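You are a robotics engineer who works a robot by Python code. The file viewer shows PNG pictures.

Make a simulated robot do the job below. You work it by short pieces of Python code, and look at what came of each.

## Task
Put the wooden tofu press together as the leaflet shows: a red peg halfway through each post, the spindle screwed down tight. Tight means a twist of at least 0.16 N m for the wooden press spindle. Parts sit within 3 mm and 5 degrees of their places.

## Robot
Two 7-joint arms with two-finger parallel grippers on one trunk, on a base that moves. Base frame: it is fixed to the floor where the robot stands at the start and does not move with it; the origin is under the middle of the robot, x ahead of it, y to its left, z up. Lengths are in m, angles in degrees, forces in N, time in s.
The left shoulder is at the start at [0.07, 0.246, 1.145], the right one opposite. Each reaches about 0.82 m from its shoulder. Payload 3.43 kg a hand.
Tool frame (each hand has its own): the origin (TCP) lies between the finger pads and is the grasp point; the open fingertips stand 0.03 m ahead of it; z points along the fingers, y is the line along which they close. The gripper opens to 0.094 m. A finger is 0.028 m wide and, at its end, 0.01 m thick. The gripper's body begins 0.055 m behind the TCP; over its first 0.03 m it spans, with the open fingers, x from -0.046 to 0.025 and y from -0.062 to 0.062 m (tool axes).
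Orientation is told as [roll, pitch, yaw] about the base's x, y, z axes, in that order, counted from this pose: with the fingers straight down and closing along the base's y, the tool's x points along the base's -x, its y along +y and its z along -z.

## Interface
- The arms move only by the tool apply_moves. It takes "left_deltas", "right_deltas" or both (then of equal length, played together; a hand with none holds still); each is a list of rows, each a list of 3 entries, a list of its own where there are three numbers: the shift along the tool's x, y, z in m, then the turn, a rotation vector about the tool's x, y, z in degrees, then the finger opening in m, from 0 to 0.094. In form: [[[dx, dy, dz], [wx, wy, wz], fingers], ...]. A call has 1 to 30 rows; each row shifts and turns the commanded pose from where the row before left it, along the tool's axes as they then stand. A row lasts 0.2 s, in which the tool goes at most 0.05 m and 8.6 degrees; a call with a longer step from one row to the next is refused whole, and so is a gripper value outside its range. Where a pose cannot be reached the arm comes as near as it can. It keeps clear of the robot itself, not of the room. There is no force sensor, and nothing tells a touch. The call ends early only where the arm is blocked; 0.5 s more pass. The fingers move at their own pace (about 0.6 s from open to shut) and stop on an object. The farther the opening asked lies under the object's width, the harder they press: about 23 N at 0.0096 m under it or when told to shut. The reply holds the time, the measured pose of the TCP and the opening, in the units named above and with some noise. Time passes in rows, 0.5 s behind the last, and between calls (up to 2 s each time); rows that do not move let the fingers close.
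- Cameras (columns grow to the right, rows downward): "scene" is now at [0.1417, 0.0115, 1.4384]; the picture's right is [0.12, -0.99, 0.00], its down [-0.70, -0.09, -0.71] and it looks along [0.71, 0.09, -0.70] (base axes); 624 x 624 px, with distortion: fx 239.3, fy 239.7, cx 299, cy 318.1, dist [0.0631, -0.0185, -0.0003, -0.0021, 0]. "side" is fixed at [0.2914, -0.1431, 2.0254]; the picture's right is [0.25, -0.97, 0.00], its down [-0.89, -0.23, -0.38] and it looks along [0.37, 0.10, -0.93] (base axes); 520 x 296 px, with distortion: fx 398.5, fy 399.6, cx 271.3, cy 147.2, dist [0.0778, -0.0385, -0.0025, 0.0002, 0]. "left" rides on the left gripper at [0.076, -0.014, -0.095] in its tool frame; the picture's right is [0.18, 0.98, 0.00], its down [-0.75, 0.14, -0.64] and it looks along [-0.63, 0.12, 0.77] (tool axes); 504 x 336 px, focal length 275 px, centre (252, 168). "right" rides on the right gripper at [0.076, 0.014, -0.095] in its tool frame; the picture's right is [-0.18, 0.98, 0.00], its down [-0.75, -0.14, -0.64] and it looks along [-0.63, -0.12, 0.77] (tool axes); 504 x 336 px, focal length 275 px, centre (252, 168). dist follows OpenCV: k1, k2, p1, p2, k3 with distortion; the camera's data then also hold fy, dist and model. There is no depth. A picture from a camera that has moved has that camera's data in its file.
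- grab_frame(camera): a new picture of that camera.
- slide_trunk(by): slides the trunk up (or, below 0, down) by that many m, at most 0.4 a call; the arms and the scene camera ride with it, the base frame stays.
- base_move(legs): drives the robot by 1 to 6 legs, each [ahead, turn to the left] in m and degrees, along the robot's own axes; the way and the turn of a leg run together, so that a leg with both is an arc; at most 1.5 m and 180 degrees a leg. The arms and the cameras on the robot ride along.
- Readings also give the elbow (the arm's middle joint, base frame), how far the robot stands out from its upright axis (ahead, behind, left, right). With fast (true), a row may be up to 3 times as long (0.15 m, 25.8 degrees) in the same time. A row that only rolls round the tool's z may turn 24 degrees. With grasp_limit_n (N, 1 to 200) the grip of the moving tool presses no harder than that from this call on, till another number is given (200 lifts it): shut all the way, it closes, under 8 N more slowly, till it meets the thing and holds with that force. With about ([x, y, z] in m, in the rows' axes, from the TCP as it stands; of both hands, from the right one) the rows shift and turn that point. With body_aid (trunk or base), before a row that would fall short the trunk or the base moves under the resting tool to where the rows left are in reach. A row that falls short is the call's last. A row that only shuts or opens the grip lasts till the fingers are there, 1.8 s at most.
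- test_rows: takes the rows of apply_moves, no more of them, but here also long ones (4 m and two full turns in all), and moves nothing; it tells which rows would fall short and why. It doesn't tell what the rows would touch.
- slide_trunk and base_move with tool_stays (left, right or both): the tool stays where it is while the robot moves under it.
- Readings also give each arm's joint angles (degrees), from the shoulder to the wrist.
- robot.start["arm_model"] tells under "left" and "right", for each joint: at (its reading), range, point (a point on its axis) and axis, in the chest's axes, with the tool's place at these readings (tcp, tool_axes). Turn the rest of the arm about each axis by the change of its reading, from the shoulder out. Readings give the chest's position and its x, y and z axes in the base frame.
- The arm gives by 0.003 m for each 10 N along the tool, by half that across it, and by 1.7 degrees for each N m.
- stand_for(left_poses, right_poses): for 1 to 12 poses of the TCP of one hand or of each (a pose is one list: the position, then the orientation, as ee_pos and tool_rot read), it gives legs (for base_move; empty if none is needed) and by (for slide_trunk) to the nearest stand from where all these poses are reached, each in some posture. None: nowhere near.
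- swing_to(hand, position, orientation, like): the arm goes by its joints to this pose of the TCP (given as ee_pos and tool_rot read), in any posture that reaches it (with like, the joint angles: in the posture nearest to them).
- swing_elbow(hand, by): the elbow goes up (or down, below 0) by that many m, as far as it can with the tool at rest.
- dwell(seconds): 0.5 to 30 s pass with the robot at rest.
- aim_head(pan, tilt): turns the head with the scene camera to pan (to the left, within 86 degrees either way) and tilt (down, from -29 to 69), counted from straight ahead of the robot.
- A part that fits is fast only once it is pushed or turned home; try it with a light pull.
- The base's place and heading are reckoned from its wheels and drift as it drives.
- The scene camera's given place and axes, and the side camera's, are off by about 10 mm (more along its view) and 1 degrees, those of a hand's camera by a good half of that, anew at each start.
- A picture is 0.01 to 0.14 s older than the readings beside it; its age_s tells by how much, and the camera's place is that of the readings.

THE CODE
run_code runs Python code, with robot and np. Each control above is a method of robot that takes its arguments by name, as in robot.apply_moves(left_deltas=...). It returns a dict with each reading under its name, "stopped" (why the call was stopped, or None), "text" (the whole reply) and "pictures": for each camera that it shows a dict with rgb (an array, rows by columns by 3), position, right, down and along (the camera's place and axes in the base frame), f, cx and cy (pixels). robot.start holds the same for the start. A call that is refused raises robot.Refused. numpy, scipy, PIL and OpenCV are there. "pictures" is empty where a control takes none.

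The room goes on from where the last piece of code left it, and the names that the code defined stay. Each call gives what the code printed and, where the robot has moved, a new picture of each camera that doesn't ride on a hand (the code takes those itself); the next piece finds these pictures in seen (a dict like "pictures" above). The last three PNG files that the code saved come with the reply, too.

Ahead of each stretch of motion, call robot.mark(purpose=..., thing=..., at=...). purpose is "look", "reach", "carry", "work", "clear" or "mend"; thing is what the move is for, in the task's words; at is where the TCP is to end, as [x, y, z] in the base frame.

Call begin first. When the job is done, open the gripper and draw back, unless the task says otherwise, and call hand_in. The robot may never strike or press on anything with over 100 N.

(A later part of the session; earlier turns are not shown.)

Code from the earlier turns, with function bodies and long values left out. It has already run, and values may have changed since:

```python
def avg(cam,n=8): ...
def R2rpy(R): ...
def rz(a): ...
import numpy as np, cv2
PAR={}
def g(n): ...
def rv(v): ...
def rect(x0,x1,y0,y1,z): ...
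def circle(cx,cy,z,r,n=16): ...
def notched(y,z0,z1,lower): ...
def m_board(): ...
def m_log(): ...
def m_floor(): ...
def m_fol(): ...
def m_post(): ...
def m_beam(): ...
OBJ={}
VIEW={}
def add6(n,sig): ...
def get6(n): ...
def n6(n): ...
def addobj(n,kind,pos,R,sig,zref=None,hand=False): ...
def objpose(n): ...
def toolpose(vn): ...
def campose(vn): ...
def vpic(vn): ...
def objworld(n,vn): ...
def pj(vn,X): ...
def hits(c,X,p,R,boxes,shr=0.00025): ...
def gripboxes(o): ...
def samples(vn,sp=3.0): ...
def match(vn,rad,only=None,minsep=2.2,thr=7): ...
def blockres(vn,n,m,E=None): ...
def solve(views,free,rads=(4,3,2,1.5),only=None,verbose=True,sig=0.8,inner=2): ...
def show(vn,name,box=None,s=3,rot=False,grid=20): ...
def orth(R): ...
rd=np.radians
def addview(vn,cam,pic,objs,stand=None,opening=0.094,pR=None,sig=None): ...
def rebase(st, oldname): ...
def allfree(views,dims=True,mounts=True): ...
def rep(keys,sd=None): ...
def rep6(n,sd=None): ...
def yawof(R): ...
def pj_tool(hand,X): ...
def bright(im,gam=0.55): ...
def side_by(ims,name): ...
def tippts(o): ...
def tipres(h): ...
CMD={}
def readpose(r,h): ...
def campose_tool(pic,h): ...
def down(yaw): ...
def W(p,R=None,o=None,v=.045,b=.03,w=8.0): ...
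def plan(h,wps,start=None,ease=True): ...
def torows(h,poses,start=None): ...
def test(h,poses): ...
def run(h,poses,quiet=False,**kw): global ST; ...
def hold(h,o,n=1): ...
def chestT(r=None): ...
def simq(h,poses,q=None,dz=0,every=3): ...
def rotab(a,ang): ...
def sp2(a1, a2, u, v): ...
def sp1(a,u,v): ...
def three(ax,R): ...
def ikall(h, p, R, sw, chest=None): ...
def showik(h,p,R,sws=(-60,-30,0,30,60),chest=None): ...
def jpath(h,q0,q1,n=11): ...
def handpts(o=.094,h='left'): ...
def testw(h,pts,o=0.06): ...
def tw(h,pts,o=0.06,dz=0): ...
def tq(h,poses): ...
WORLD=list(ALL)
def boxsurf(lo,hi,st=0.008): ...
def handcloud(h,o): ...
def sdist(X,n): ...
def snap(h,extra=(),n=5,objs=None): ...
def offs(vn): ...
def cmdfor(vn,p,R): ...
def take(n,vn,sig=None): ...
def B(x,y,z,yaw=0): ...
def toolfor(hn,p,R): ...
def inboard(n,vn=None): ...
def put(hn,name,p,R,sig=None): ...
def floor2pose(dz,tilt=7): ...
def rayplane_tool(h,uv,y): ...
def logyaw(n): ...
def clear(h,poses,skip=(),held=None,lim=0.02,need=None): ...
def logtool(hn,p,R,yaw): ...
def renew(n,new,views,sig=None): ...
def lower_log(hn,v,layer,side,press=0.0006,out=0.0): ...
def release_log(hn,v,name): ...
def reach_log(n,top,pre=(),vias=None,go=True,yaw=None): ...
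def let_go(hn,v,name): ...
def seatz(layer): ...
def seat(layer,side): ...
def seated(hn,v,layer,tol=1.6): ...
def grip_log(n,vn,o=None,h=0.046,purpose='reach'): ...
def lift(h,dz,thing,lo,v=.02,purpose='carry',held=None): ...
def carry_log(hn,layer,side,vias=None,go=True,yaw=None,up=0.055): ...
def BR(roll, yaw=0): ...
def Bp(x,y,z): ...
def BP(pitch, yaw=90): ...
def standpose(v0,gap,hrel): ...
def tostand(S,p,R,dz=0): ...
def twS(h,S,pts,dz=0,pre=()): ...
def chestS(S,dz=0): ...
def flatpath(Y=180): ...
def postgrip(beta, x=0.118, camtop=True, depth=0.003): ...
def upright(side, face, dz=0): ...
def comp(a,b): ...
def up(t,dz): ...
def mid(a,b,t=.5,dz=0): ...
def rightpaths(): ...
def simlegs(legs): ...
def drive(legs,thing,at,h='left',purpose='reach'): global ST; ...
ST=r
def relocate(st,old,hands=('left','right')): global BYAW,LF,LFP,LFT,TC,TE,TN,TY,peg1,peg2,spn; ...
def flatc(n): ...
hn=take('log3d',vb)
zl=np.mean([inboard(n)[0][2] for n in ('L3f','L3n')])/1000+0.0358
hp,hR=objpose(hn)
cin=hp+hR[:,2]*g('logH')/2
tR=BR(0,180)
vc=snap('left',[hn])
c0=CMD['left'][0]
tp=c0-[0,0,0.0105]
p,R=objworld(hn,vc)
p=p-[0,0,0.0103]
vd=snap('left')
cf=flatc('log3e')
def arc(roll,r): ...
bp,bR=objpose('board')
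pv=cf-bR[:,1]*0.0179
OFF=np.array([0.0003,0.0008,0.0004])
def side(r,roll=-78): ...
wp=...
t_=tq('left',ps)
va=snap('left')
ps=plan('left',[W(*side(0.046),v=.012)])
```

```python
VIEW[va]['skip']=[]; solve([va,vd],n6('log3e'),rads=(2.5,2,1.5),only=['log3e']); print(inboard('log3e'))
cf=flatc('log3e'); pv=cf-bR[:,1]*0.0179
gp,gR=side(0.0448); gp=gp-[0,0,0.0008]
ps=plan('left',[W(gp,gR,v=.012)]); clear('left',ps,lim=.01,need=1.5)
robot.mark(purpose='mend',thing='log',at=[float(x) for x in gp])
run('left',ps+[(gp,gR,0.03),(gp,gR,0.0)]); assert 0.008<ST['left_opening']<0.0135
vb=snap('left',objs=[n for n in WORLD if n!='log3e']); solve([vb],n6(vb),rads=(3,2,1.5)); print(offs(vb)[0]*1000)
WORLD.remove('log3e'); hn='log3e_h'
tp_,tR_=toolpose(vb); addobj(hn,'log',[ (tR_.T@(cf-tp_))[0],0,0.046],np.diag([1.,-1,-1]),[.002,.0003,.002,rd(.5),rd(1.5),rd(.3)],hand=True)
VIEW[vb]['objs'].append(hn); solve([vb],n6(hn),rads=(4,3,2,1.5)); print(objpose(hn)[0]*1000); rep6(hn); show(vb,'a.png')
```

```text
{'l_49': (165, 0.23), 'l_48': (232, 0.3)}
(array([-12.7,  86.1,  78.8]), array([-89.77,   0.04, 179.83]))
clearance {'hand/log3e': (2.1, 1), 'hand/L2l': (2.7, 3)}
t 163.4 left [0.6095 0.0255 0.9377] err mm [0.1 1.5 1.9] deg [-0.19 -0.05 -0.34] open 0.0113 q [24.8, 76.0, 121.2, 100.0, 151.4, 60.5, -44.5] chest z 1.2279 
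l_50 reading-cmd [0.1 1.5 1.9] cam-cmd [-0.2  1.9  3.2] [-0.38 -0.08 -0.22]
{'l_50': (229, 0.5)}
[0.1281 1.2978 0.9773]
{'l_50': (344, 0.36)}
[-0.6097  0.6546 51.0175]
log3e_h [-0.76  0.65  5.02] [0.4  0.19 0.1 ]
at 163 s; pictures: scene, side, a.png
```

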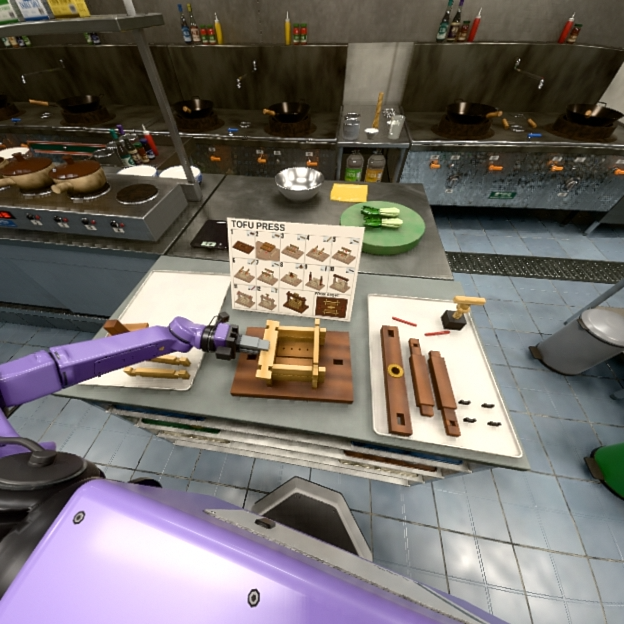

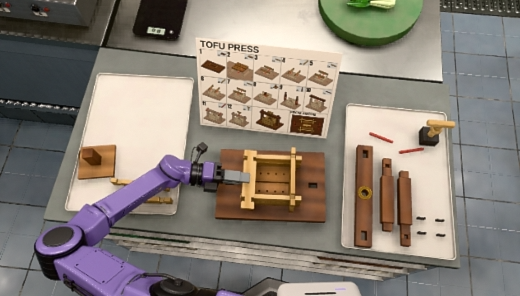

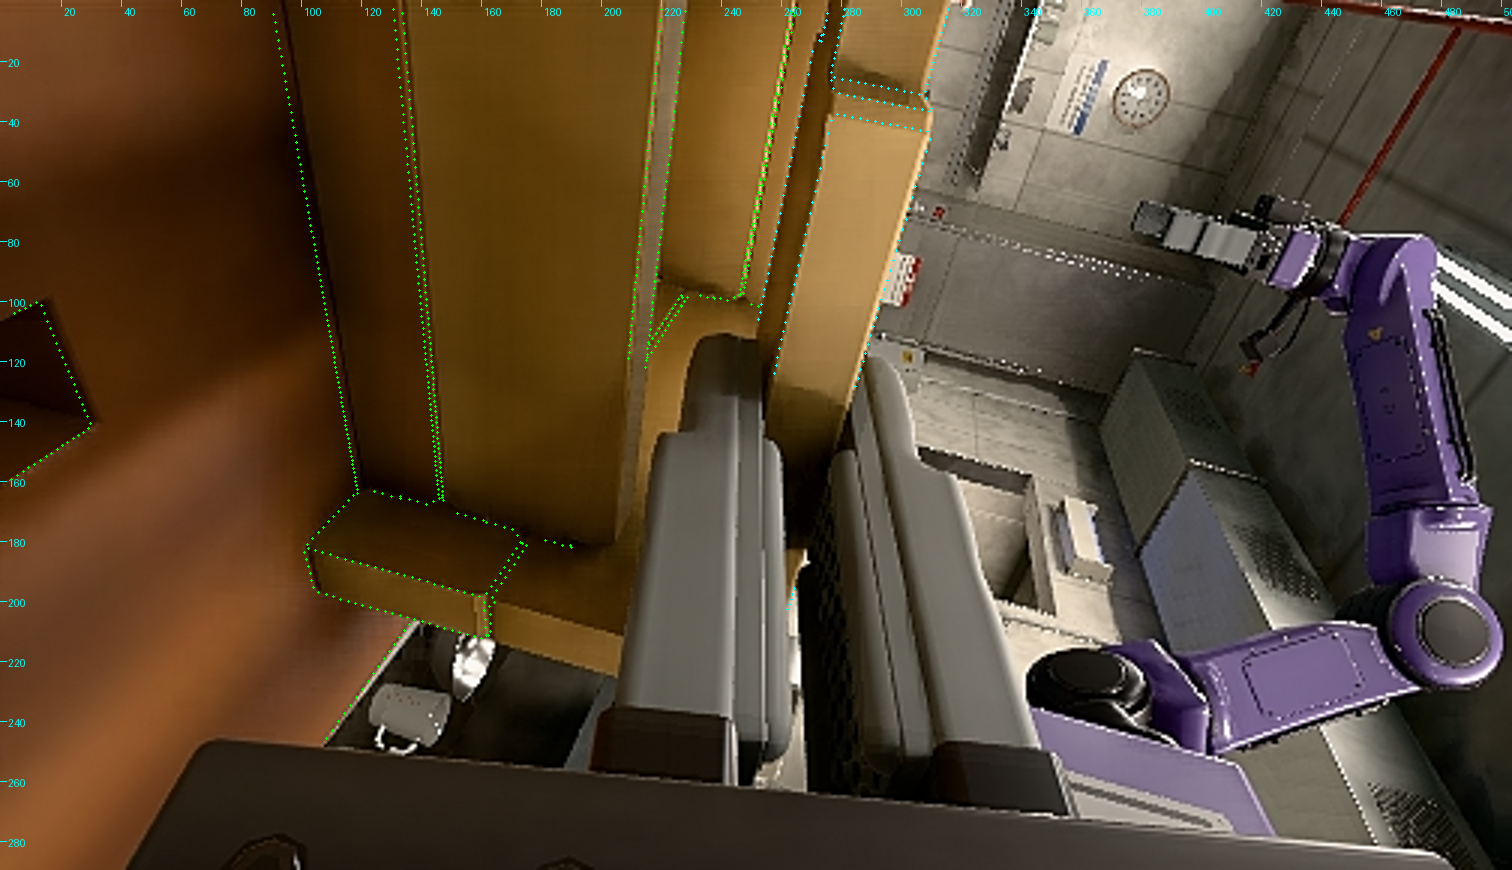

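```python
VIEW[vb]['skip']=[hn]
for k in n6(hn): PAR[k]=0
OBJ[hn]['pos']=np.array([0,0,0.047]); 
def cpose(c,roll): Rr=BR(roll,180); return c-Rr[:,2]*0.029-OFF,Rr
wp=[W(*cpose(cf+[0,0,0.018],-78),v=.012,b=.008),W(*cpose(Bp(-0.006,0.066,0.108),-40),b=.02),W(*cpose(Bp(0,0.0611,0.104),0))]
ps=plan('left',wp); clear('left',ps[1:],held=hn,lim=.015,need=3); t_=tq('left',ps); print(len(ps),t_); assert t_.startswith('every')
robot.mark(purpose='carry',thing='log',at=[float(x) for x in ps[-1][0]])
run('left',ps); assert ST['left_opening']>0.008
vc=snap('left',[hn]); VIEW[vc]['skip']=[hn]; solve([vc],n6(vc),rads=(4,3,2),verbose=False); VIEW[vc]['skip']=[]
solve([vc],n6(hn),rads=(5,4,3,2,1.5)); solve([vc],n6(vc)+n6(hn),rads=(2,1.5)); print(objpose(hn)[0]*1000); rep6(hn)
print('off',offs(vc)[0]*1000,'log in board frame',inboard(hn,vc)); show(vc,'a.png')
```

```text
clearance {'load/L3f': (6.2, 0), 'load/L3n': (5.3, 0)}
13 every row is in reach
t 166.6 left [ 0.6304 -0.0053  0.9807] err mm [ 0.8 -0.1 -0.7] deg [ 0.14 -0.17 -0.34] open 0.0112 q [71.5, 57.3, 101.5, 114.6, 43.5, 109.9, 33.1] chest z 1.2266 
l_51 reading-cmd [ 0.8 -0.1 -0.7] cam-cmd [-0.1  1.1  1.3] [ 0.04 -0.23 -0.3 ]
{'l_51': (841, 0.2)}
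{'l_51': (841, 0.2)}
[ 0.0975  0.2997 47.898 ]
log3e_h [0.1 0.3 0.9] [-0.34  0.42 -0.04] 
off [0.6973 1.1269 0.593 ] log in board frame (array([ 0.7, 61.1, 85.3]), array([-0.3 , -0.63, -0.2 ]))
at 167 s; pictures: scene, side, a.png
```

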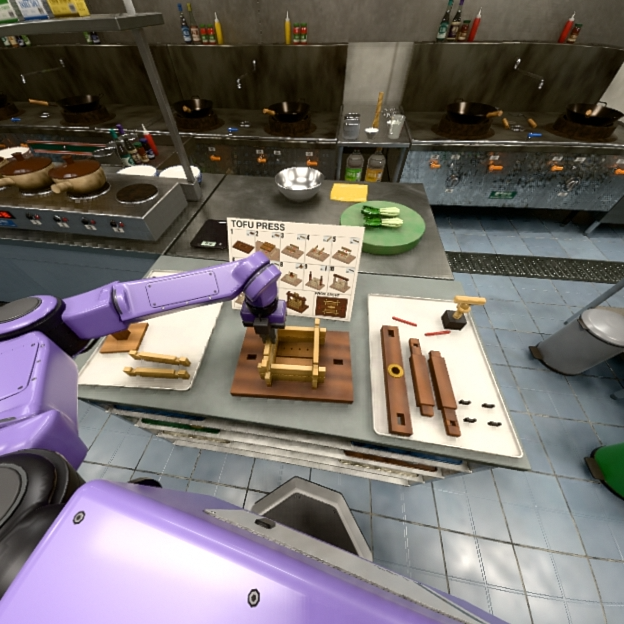

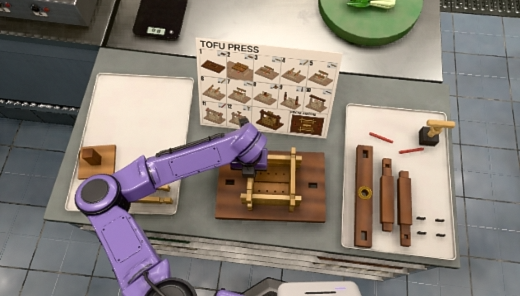

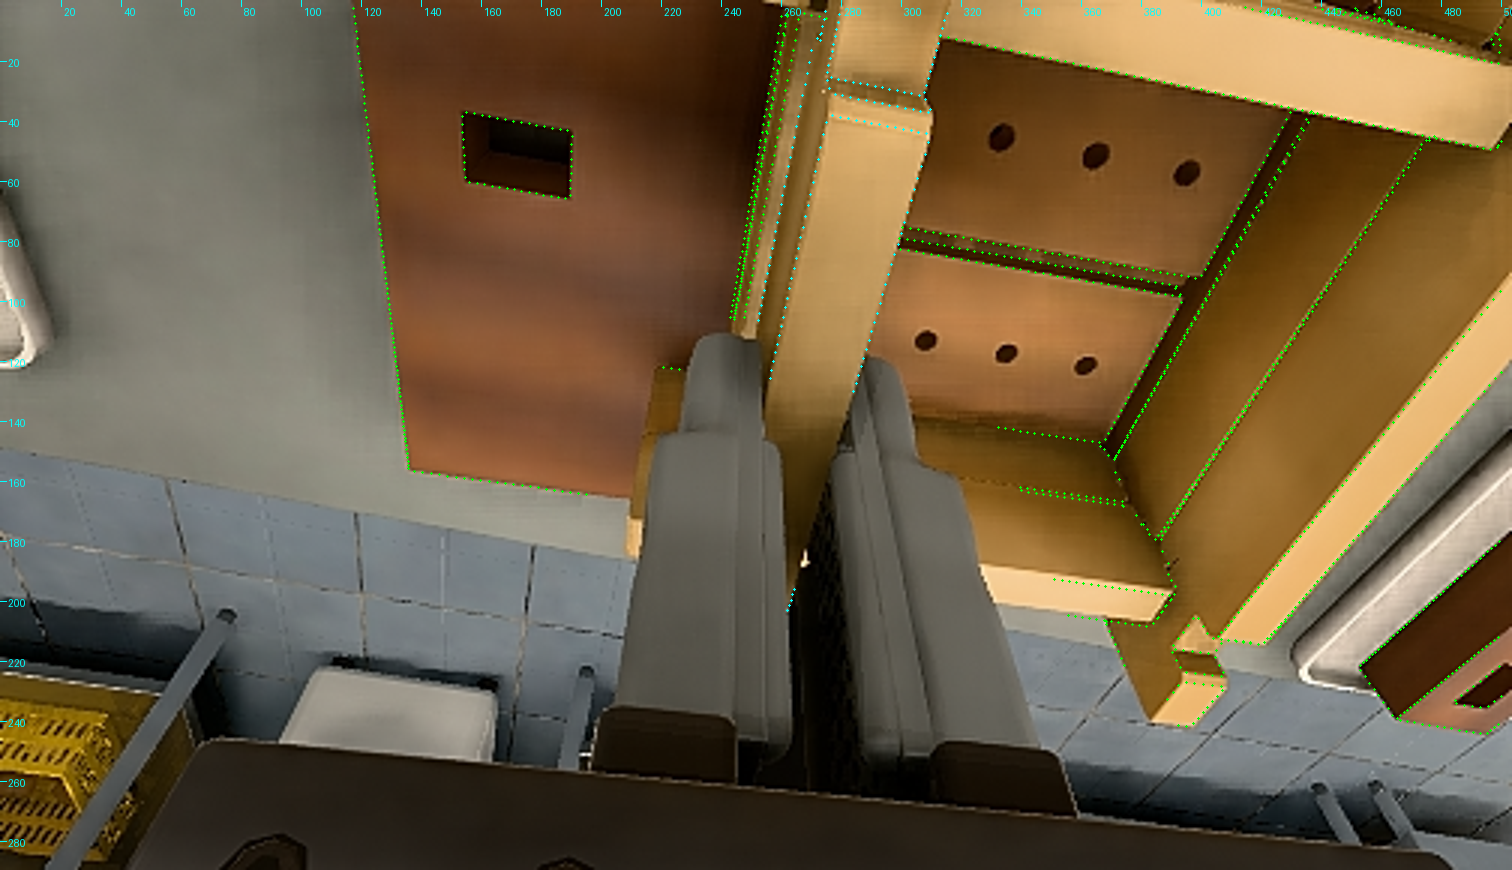

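```python
vd=lower_log(hn,vc,4,1,press=0.0008); show(vd,'a.png',s=2)
seated(hn,vd,4,tol=1.8)
let_go(hn,vd,'L4l')
va=reach_log('log1',0.092,vias=[(0.58,0.16)])
hn,vb=grip_log('log1',va,h=0.0455); show(vb,'b.png',s=2)
vc=carry_log(hn,5,1,vias=[(0.6,0.16)]); show(vc,'c.png')
```

```text
t 168.4 left [ 0.63   -0.0056  0.9516] err mm [ 0.4 -0.3  1.1] deg [-0.16 -0.27 -0.42] open 0.0112 q [68.5, 56.7, 100.1, 113.1, 42.8, 105.9, 34.5] chest z 1.2266 
l_52 reading-cmd [ 0.4 -0.3  1.1] cam-cmd [-1.   0.4  1.1] [-0.26 -0.27 -0.31]
{'l_52': (773, 0.22)}
log3e_h [0.01 0.3  1.12] [-0.27  0.38 -0.02] 
off [-0.0047  0.9998  1.2993] log in board frame (array([-0.5, 61. , 54.8]), array([-0.2 , -0.06, -0.24])) seat z 53.699999999999996
clearance {'hand/L4l': (6.1, 0)}
26 every row is in reach
t 174.7 left [0.5354 0.3214 0.9052] err mm [ 1.2  0.6 -0.4] deg [-0.11  0.08 -0.01] open 0.0261 q [79.9, 98.5, 77.6, 102.5, 63.8, 80.3, -100.9] chest z 1.2266 
elbow [0.227, 0.3141, 1.2257]
l_53 reading-cmd [ 1.2  0.6 -0.4] cam-cmd [0.2 3.3 1.3] [-0.08  0.07 -0.15]
{'l_53': (386, 0.23)}
off [0.0734 1.2275 0.1817] log moved [ 0.0308 -0.0301  0.    ] yaw 98.62024961086486
clearance {'hand/log0': (7.0, 3), 'hand/log1': (6.6, 1)}
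t 176.8 left [0.5357 0.323  0.8689] err mm [ 1.4  2.5 -0.1] deg [-0.11  0.08 -0.02] open 0.011 q [78.5, 95.2, 73.1, 99.2, 66.1, 73.0, -98.1] chest z 1.2266 
l_54 reading-cmd [ 1.4  2.5 -0.1] cam-cmd [0.5 1.8 0.7] [-0.25  0.29 -0.05]
{'l_54': (241, 0.25)}
log1_h [ 1.1  0.1 45.5]
log1_h [-0.58  0.13  0.62] [ 0.1  -0.08 -0.06] 
off [0.3363 2.302  0.3225]
t 178.2 left [0.5366 0.3225 0.9247] err mm [2.3 2.  0.7] deg [-0.1  -0.01 -0.12] open 0.011 q [82.2, 99.9, 78.5, 103.9, 62.3, 84.2, -102.5] chest z 1.2266 
clearance {'load/L4r': (6.3, 13), 'load/L4l': (7.1, 13)}
14 every row is in reach
t 181.5 left [ 0.7038 -0.0488  0.9908] err mm [ 0.3  0.5 -1. ] deg [-0.11 -0.13 -0.18] open 0.011 q [82.5, 42.2, 92.4, 95.5, 50.8, 106.0, -58.1] chest z 1.2269 
elbow [0.4763, 0.1996, 1.1965]
l_55 reading-cmd [ 0.3  0.5 -1. ] cam-cmd [-0.2  0.9  1.1] [-0.23 -0.06 -0.32]
{'l_55': (772, 0.24)}
log1_h [-0.44  0.12  0.02] [-0.04 -0.03 -0.08] 
off [-0.5443  0.923   0.2374] log in board frame (array([60.3,  0. , 97.6]), array([ 0.14,  0.28, 89.65]))
at 181 s; pictures: scene, side, a.png, b.png, c.png
```

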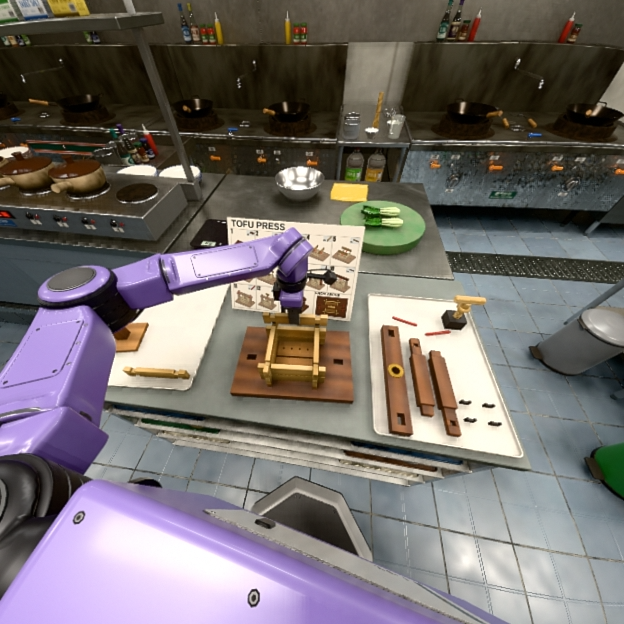

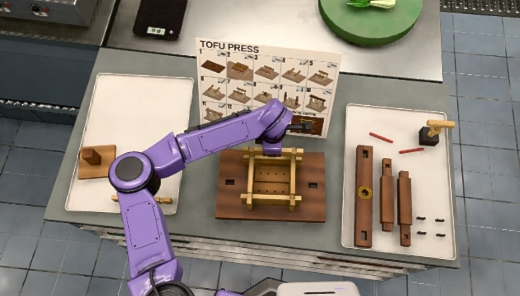

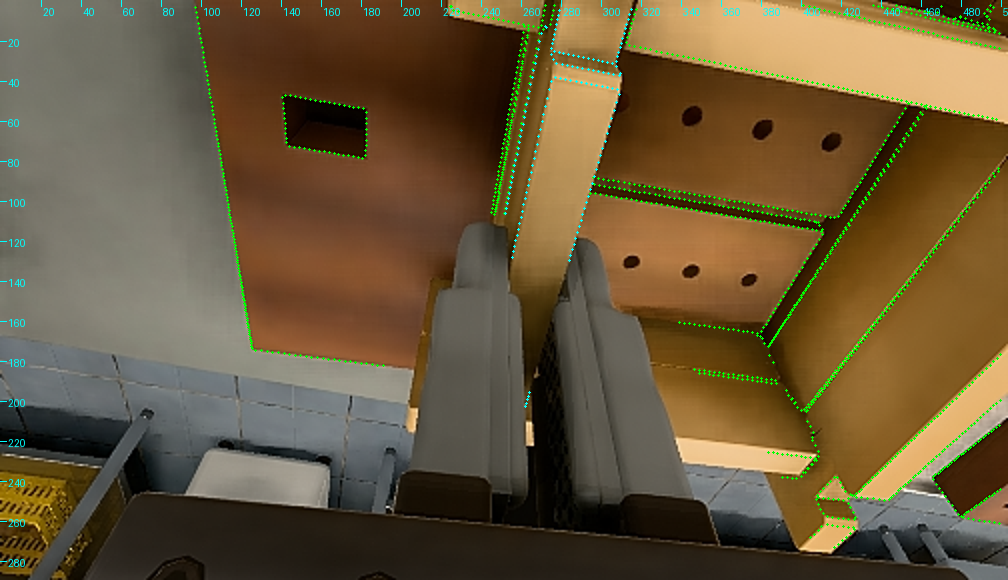

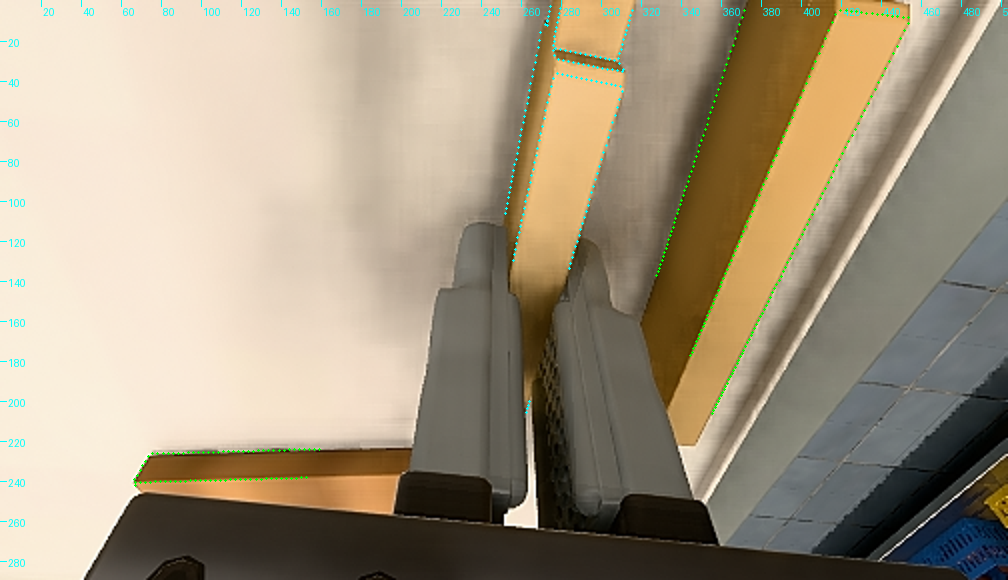

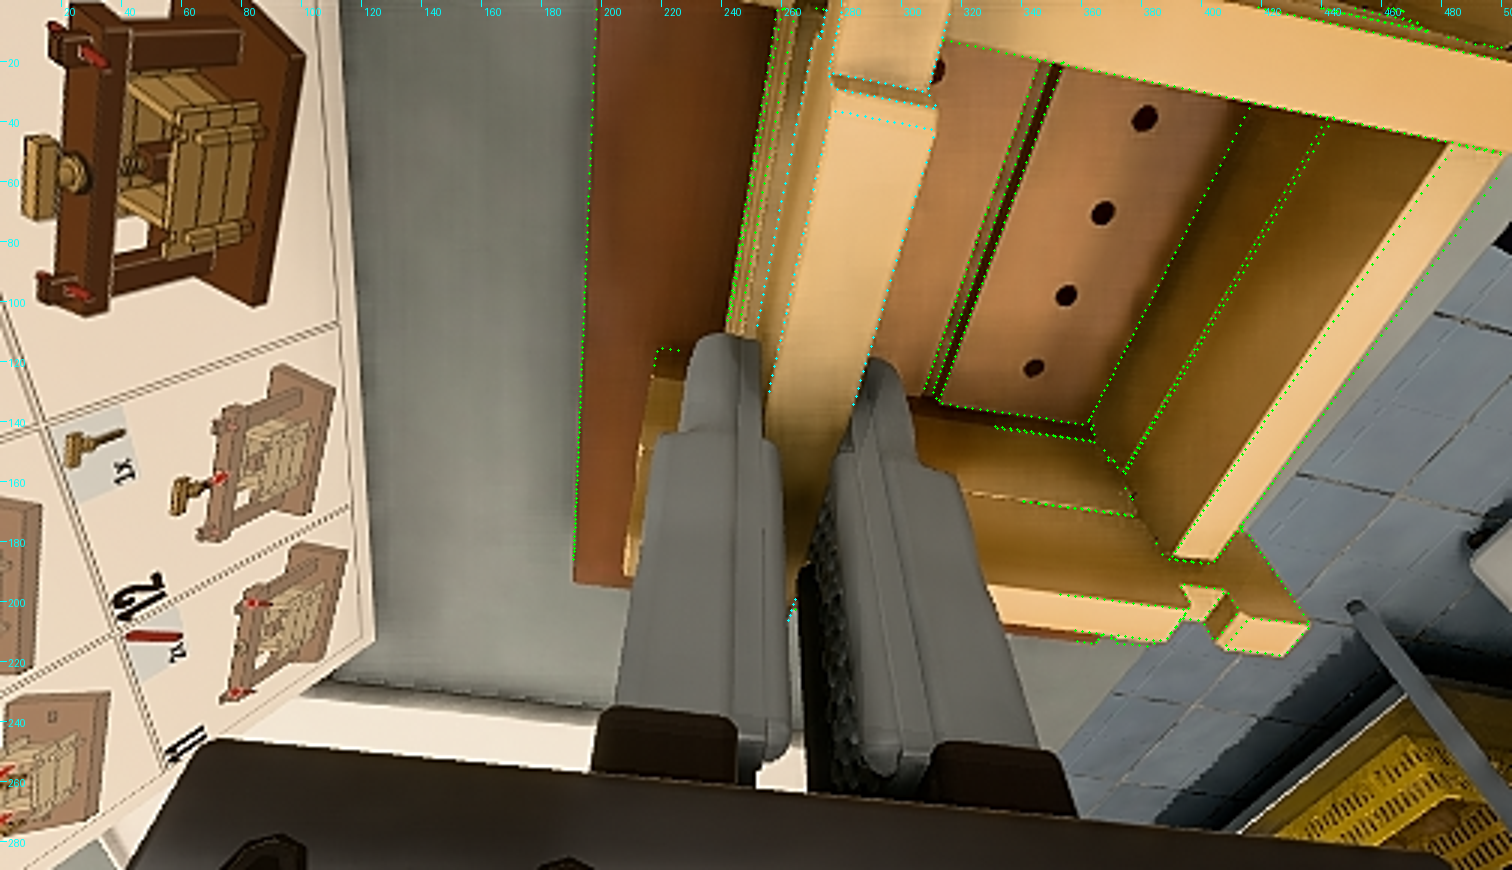

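```python
OFF=np.array([0.0,0.0009,0.0004])
vd=lower_log(hn,vc,5,1); show(vd,'a.png',s=2)
seated(hn,vd,5)
let_go(hn,vd,'L5f')
va=reach_log('log0',0.11,vias=[(0.57,0.15)])
hn,vb=grip_log('log0',va,h=0.0455)
vc=carry_log(hn,5,-1,vias=[(0.53,0.16)]); show(vc,'c.png')
```

```text
t 183.0 left [ 0.7032 -0.0481  0.9656] err mm [-0.8  1.3 -1.1] deg [ 0.16  0.18 -0.04] open 0.011 q [80.3, 41.5, 91.4, 94.3, 50.0, 103.4, -56.6] chest z 1.2269 
l_56 reading-cmd [-0.8  1.3 -1.1] cam-cmd [-0.9  1.6  1.7] [0.09 0.25 0.03]
{'l_56': (752, 0.25)}
log1_h [-0.49  0.07  0.11] [-0.09 -0.07  0.09] 
off [-0.0344  0.9648  1.0165] log in board frame (array([61.3,  0.3, 73.2]), array([ 0.29, -0.33, 90.03])) seat z 71.6
clearance {'hand/L5f': (6.8, 0)}
13 every row is in reach
t 186.8 left [0.4924 0.2999 0.9056] err mm [-0.1  2.6 -0. ] deg [-0.17 -0.14  0.07] open 0.0266 q [74.6, 106.7, 80.7, 113.7, 62.1, 78.1, -92.0] chest z 1.2223 
elbow [0.1845, 0.3078, 1.2351]
l_57 reading-cmd [-0.1  2.6 -0. ] cam-cmd [-0.4  2.5  1.3] [-0.08 -0.03  0.1 ]
{'l_57': (334, 0.32)}
off [-0.8222  1.7425  0.7323] log moved [ 0.0225 -0.1052  0.    ] yaw 103.08468459853762
clearance {'hand/log0': (6.9, 3)}
t 188.5 left [0.4945 0.2984 0.8687] err mm [ 1.6  1.7 -0.1] deg [ 0.    0.   -0.28] open 0.0109 q [74.0, 103.1, 75.5, 110.5, 62.6, 71.3, -89.0] chest z 1.2223 
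l_58 reading-cmd [ 1.6  1.7 -0.1] cam-cmd [-0.1  2.6  1.3] [-0.02  0.09 -0.27]
{'l_58': (104, 0.3)}
log0_h [ 0.5 -0.5 45.6]
log0_h [-0.3  -0.08  0.17] [ 0.21 -0.05 -0.02] 
off [-0.9018  1.7672  0.7111]
t 189.9 left [0.4918 0.2968 0.9233] err mm [-1.1  0.1 -0.5] deg [ 0.02 -0.1  -0.38] open 0.0109 q [76.5, 108.0, 82.1, 115.2, 61.2, 82.2, -94.1] chest z 1.2223 
clearance {'load/L4r': (6.6, 12), 'load/L4l': (6.9, 12)}
13 every row is in reach
t 193.0 left [ 0.5842 -0.077   0.9928] err mm [-0.8  1.7  1.4] deg [ 0.18 -0.07 -0.33] open 0.0109 q [80.0, 50.1, 92.5, 122.3, 47.2, 108.1, -40.2] chest z 1.2264 
elbow [0.4483, 0.2284, 1.1895]
l_59 reading-cmd [-0.8  1.7  1.4] cam-cmd [-1.9  0.7  2.4] [ 0.02 -0.21 -0.32]
{'l_59': (983, 0.29)}
log0_h [-0.55  0.12  0.54] [-0.01 -0.27 -0.05] 
off [-1.4153  0.9068  1.9302] log in board frame (array([-62.5,   0.5,  98.4]), array([ 0.04, -0.16, 89.69]))
at 193 s; pictures: scene, side, a.png, c.png
```

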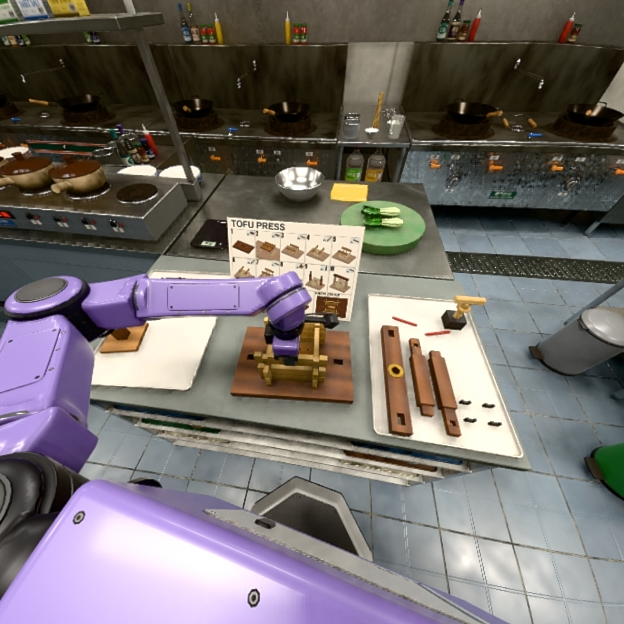

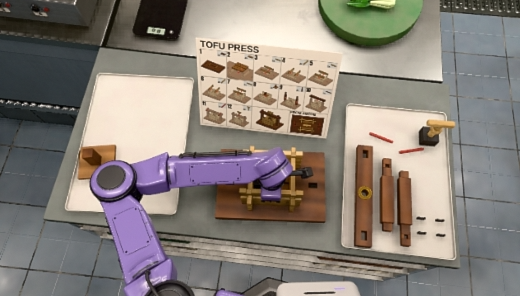

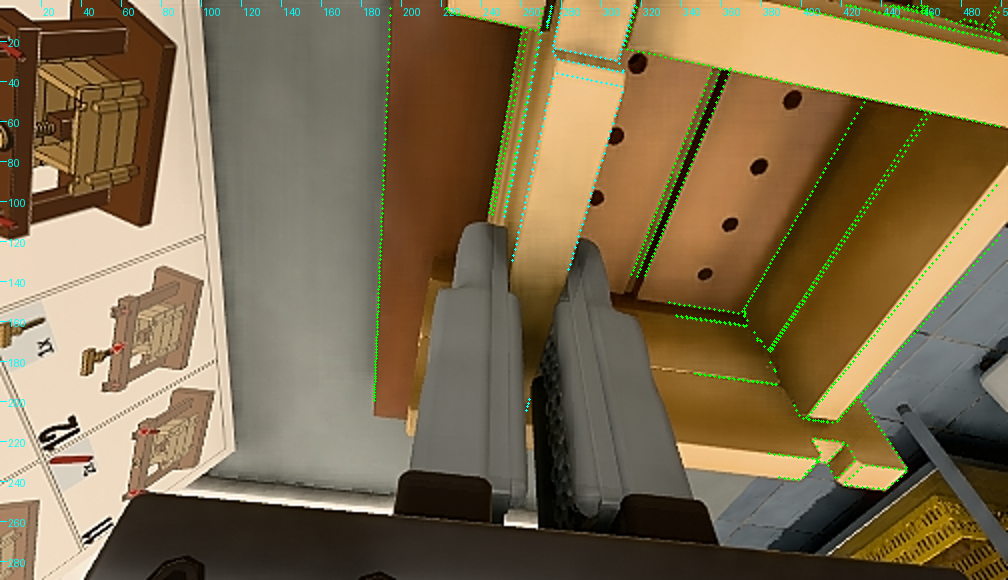

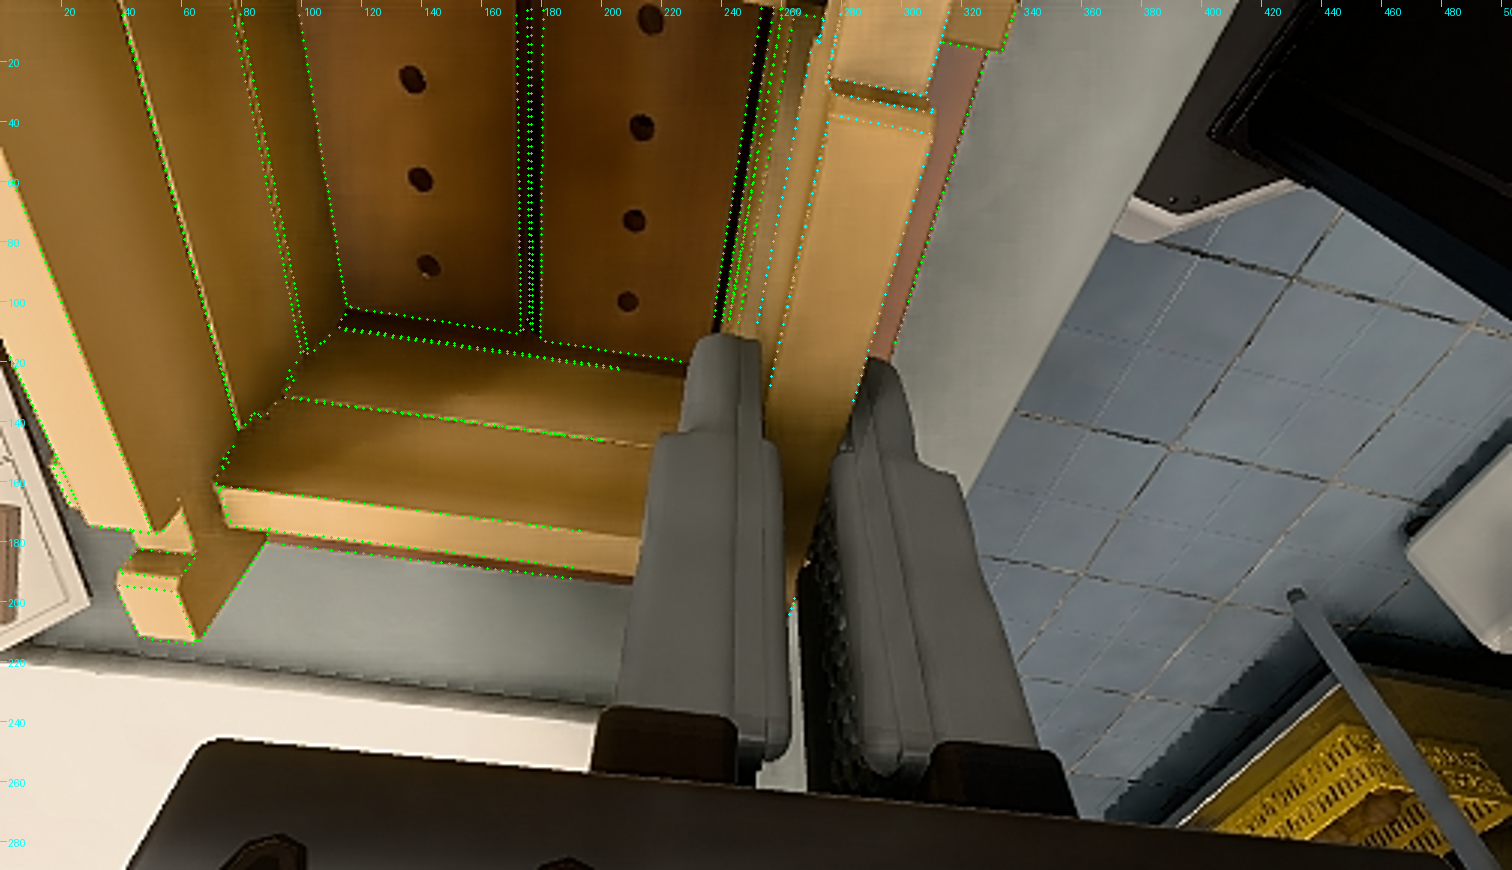

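```python
vd=lower_log(hn,vc,5,-1); show(vd,'a.png',s=2)
seated(hn,vd,5)
let_go(hn,vd,'L5n')
pf,Rf=objpose('fol'); yf=yawof(Rf)+90; hov=pf+[0,0,0.132]-OFF; c0=CMD['left'][0]
ps=plan('left',[W([c0[0],c0[1],1.008],None,.026,v=.022,b=.01),W([0.575,0.06,1.01],None,.026,b=.03),W([0.57,0.3,0.99],down(yf-2),.044,b=.1),W([hov[0],hov[1],0.968],down(yf),b=.03),W(hov,v=.025)])
clear('left',ps,lim=.02,need=5); t_=tq('left',ps); print(len(ps),t_); assert t_.startswith('every')
robot.mark(purpose='reach',thing='follower',at=[float(x) for x in hov])
run('left',ps); va=snap('left'); solve([va],n6(va),rads=(4,3,2,1.5)); print(offs(va)[0]*1000); show(va,'b.png',s=2)
```

```text
t 194.5 left [ 0.5859 -0.0775  0.9669] err mm [0.  1.3 0.6] deg [ 0.33  0.1  -0.46] open 0.0109 q [76.6, 49.6, 92.2, 121.1, 44.8, 106.1, -39.8] chest z 1.2255 
l_60 reading-cmd [0.  1.3 0.6] cam-cmd [-1.2  2.5  2.3] [ 0.26  0.05 -0.43]
{'l_60': (927, 0.28)}
log0_h [-0.45  0.09  0.49] [ 0.05 -0.15  0.  ] 
off [-0.2763  0.7223  2.1759] log in board frame (array([-60.7,  -0.2,  73.5]), array([ 0.04, -0.13, 89.66])) seat z 71.6
clearance {'hand/L5n': (6.6, 0), 'hand/fol': (19.4, 15)}
16 every row is in reach
t 198.8 left [0.572  0.4838 0.9571] err mm [1.9 1.4 1.7] deg [-0.13  0.06 -0.4 ] open 0.0442 q [85.0, 85.1, 81.1, 59.7, 69.0, 93.0, -124.7] chest z 1.2233 
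l_61 reading-cmd [1.9 1.4 1.7] cam-cmd [0.8 2.8 2. ] [-0.07  0.05 -0.38]
{'l_61': (185, 0.17)}
[0.0496 1.9059 0.2446]
at 199 s; pictures: scene, side, a.png, b.png
```

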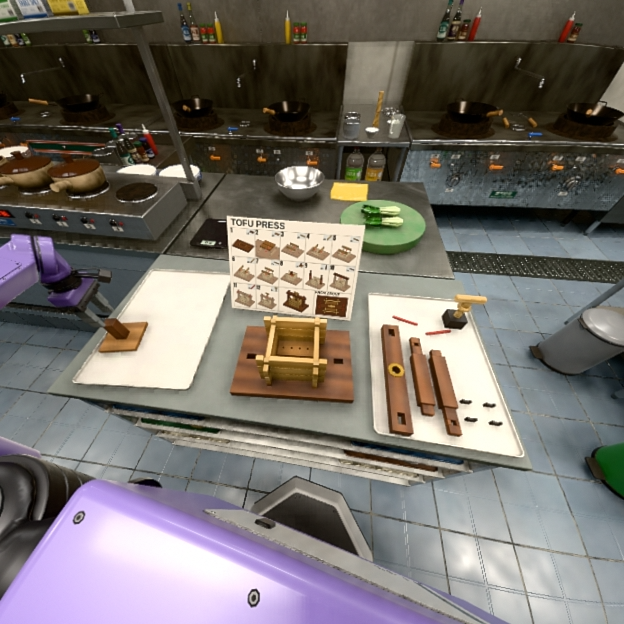

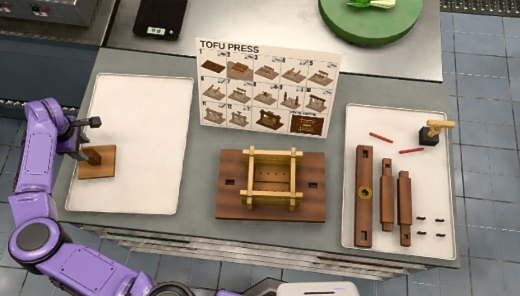

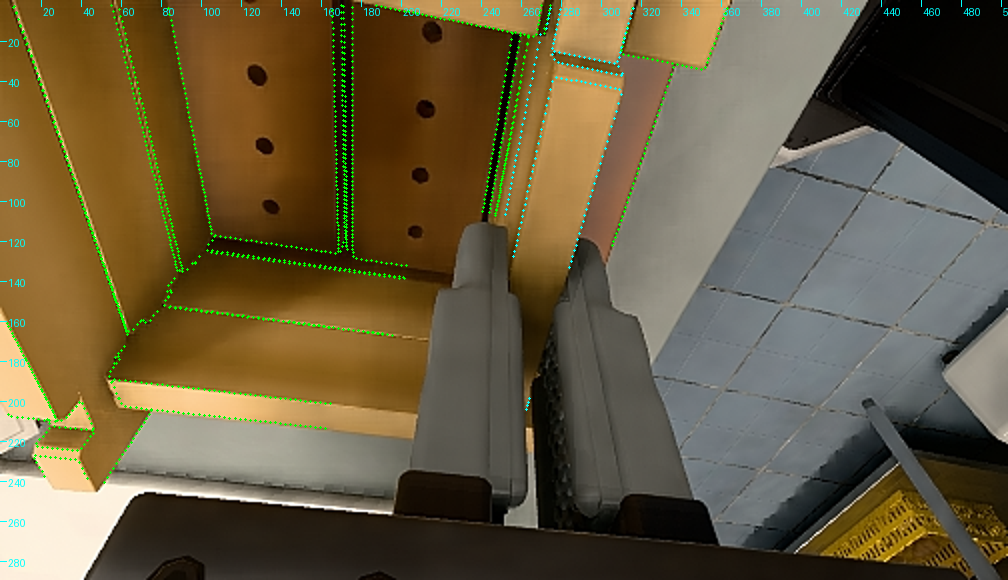

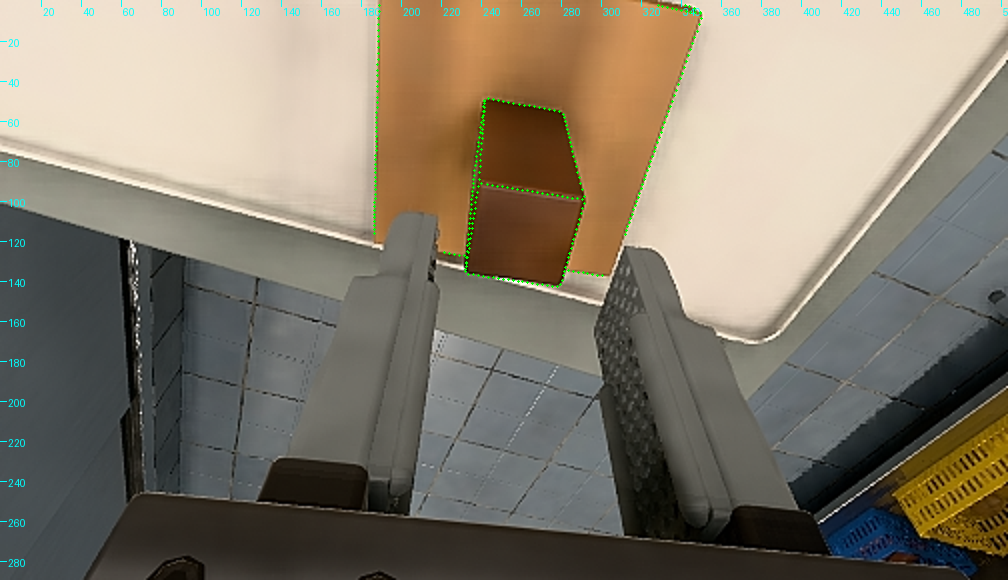

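```python
pic,_=avg('scene',6); addview('scene5','scene',pic,WORLD,sig=[.001]*3+[rd(.1)]*3); solve(['scene5'],n6('scene5'),rads=(2,1.5)); show('scene5','a.png',box=(220,305,365,410),s=9)
pf,Rf=objpose('fol'); gp=pf+[0,0,0.092]-offs(va)[0]*.7-OFF*.3; gR=rv([0,0,rd(.2)])@down(yf)
ps=plan('left',[W(gp,gR,v=.014)]); clear('left',ps,lim=.01,need=3)
robot.mark(purpose='reach',thing='follower',at=[float(x) for x in gp])
run('left',ps+[(gp,gR,.044),(gp,gR,0.012)]); assert ST['left_opening']>0.024
vb=snap('left'); solve([vb],n6(vb),rads=(3,2,1.5)); hn=take('fol',vb); VIEW[vb]['objs']=WORLD+[hn]; solve([vb],n6(hn),rads=(2,1.5)); rep6(hn)
lift('left',0.04,'follower',0.024)
tp,tR=toolfor(hn,*B(0,0,0.118,0)); print(R2rpy(tR)); tp=tp-OFF
ps=plan('left',[W([0.60,0.2,tp[2]+0.012],down(105),v=.04,b=.12),W(tp+[0,0,0.012],tR,v=.036,b=.01),W(tp,v=.012)])
clear('left',ps,held=hn,lim=.02,need=5); t_=tq('left',ps); print(len(ps),t_); assert t_.startswith('every')
robot.mark(purpose='carry',thing='follower',at=[float(x) for x in tp])
run('left',ps); assert ST['left_opening']>0.024
vc=snap('left',[hn]); solve([vc],n6(vc),rads=(4,3),verbose=False); solve([vc],n6(vc)+n6(hn),rads=(2,1.5)); rep6(hn); print(offs(vc)[0]*1000,inboard(hn,vc)); show(vc,'b.png')
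```

```text
{'scene5': (796, 0.14)}
clearance {'hand/fol': (7.1, 3)}
t 200.6 left [0.5722 0.4835 0.9154] err mm [ 2.1  1.8 -0.1] deg [ 0.04 -0.09 -0.19] open 0.0293 q [80.5, 82.7, 78.3, 57.2, 76.2, 85.0, -122.0] chest z 1.2233 
l_62 reading-cmd [ 2.1  1.8 -0.1] cam-cmd [0.7 2.7 0.4] [ 0.07  0.1  -0.06]
{'l_62': (214, 0.17)}
fol_h [-0.2  0.1 91.7]
{'l_62': (211, 0.11)}
fol_h [-0.05  0.02 -0.17] [-0.06 -0.09 -0.17] 
t 201.9 left [0.5714 0.4835 0.9551] err mm [ 1.3  1.8 -0.4] deg [ 0.04 -0.09 -0.19] open 0.0293 q [86.2, 85.4, 79.8, 60.4, 69.0, 92.8, -123.7] chest z 1.2233 
[  0.0087   0.0006 103.5879]
clearance {'load/L5f': (9.1, 16), 'load/L5n': (8.6, 16)}
17 every row is in reach
t 205.9 left [ 0.6435 -0.065   1.0572] err mm [-1.1 -0.2 -0.8] deg [-0.29 -0.08  0.21] open 0.0293 q [90.8, 47.1, 93.5, 110.3, 54.2, 114.4, -51.9] chest z 1.2207 
l_63 reading-cmd [-1.1 -0.2 -0.8] cam-cmd [-2.2  0.8  2.1] [-0.21 -0.04  0.16]
{'l_63': (475, 0.21)}
fol_h [-0.   -0.12 -0.77] [-0.14 -0.7  -0.06] 
[-1.8679  0.5079  1.9495] (array([ -1.8,  -0.3, 120.2]), array([0.38, 0.11, 0.03]))
at 206 s; pictures: scene, side, a.png, b.png
```

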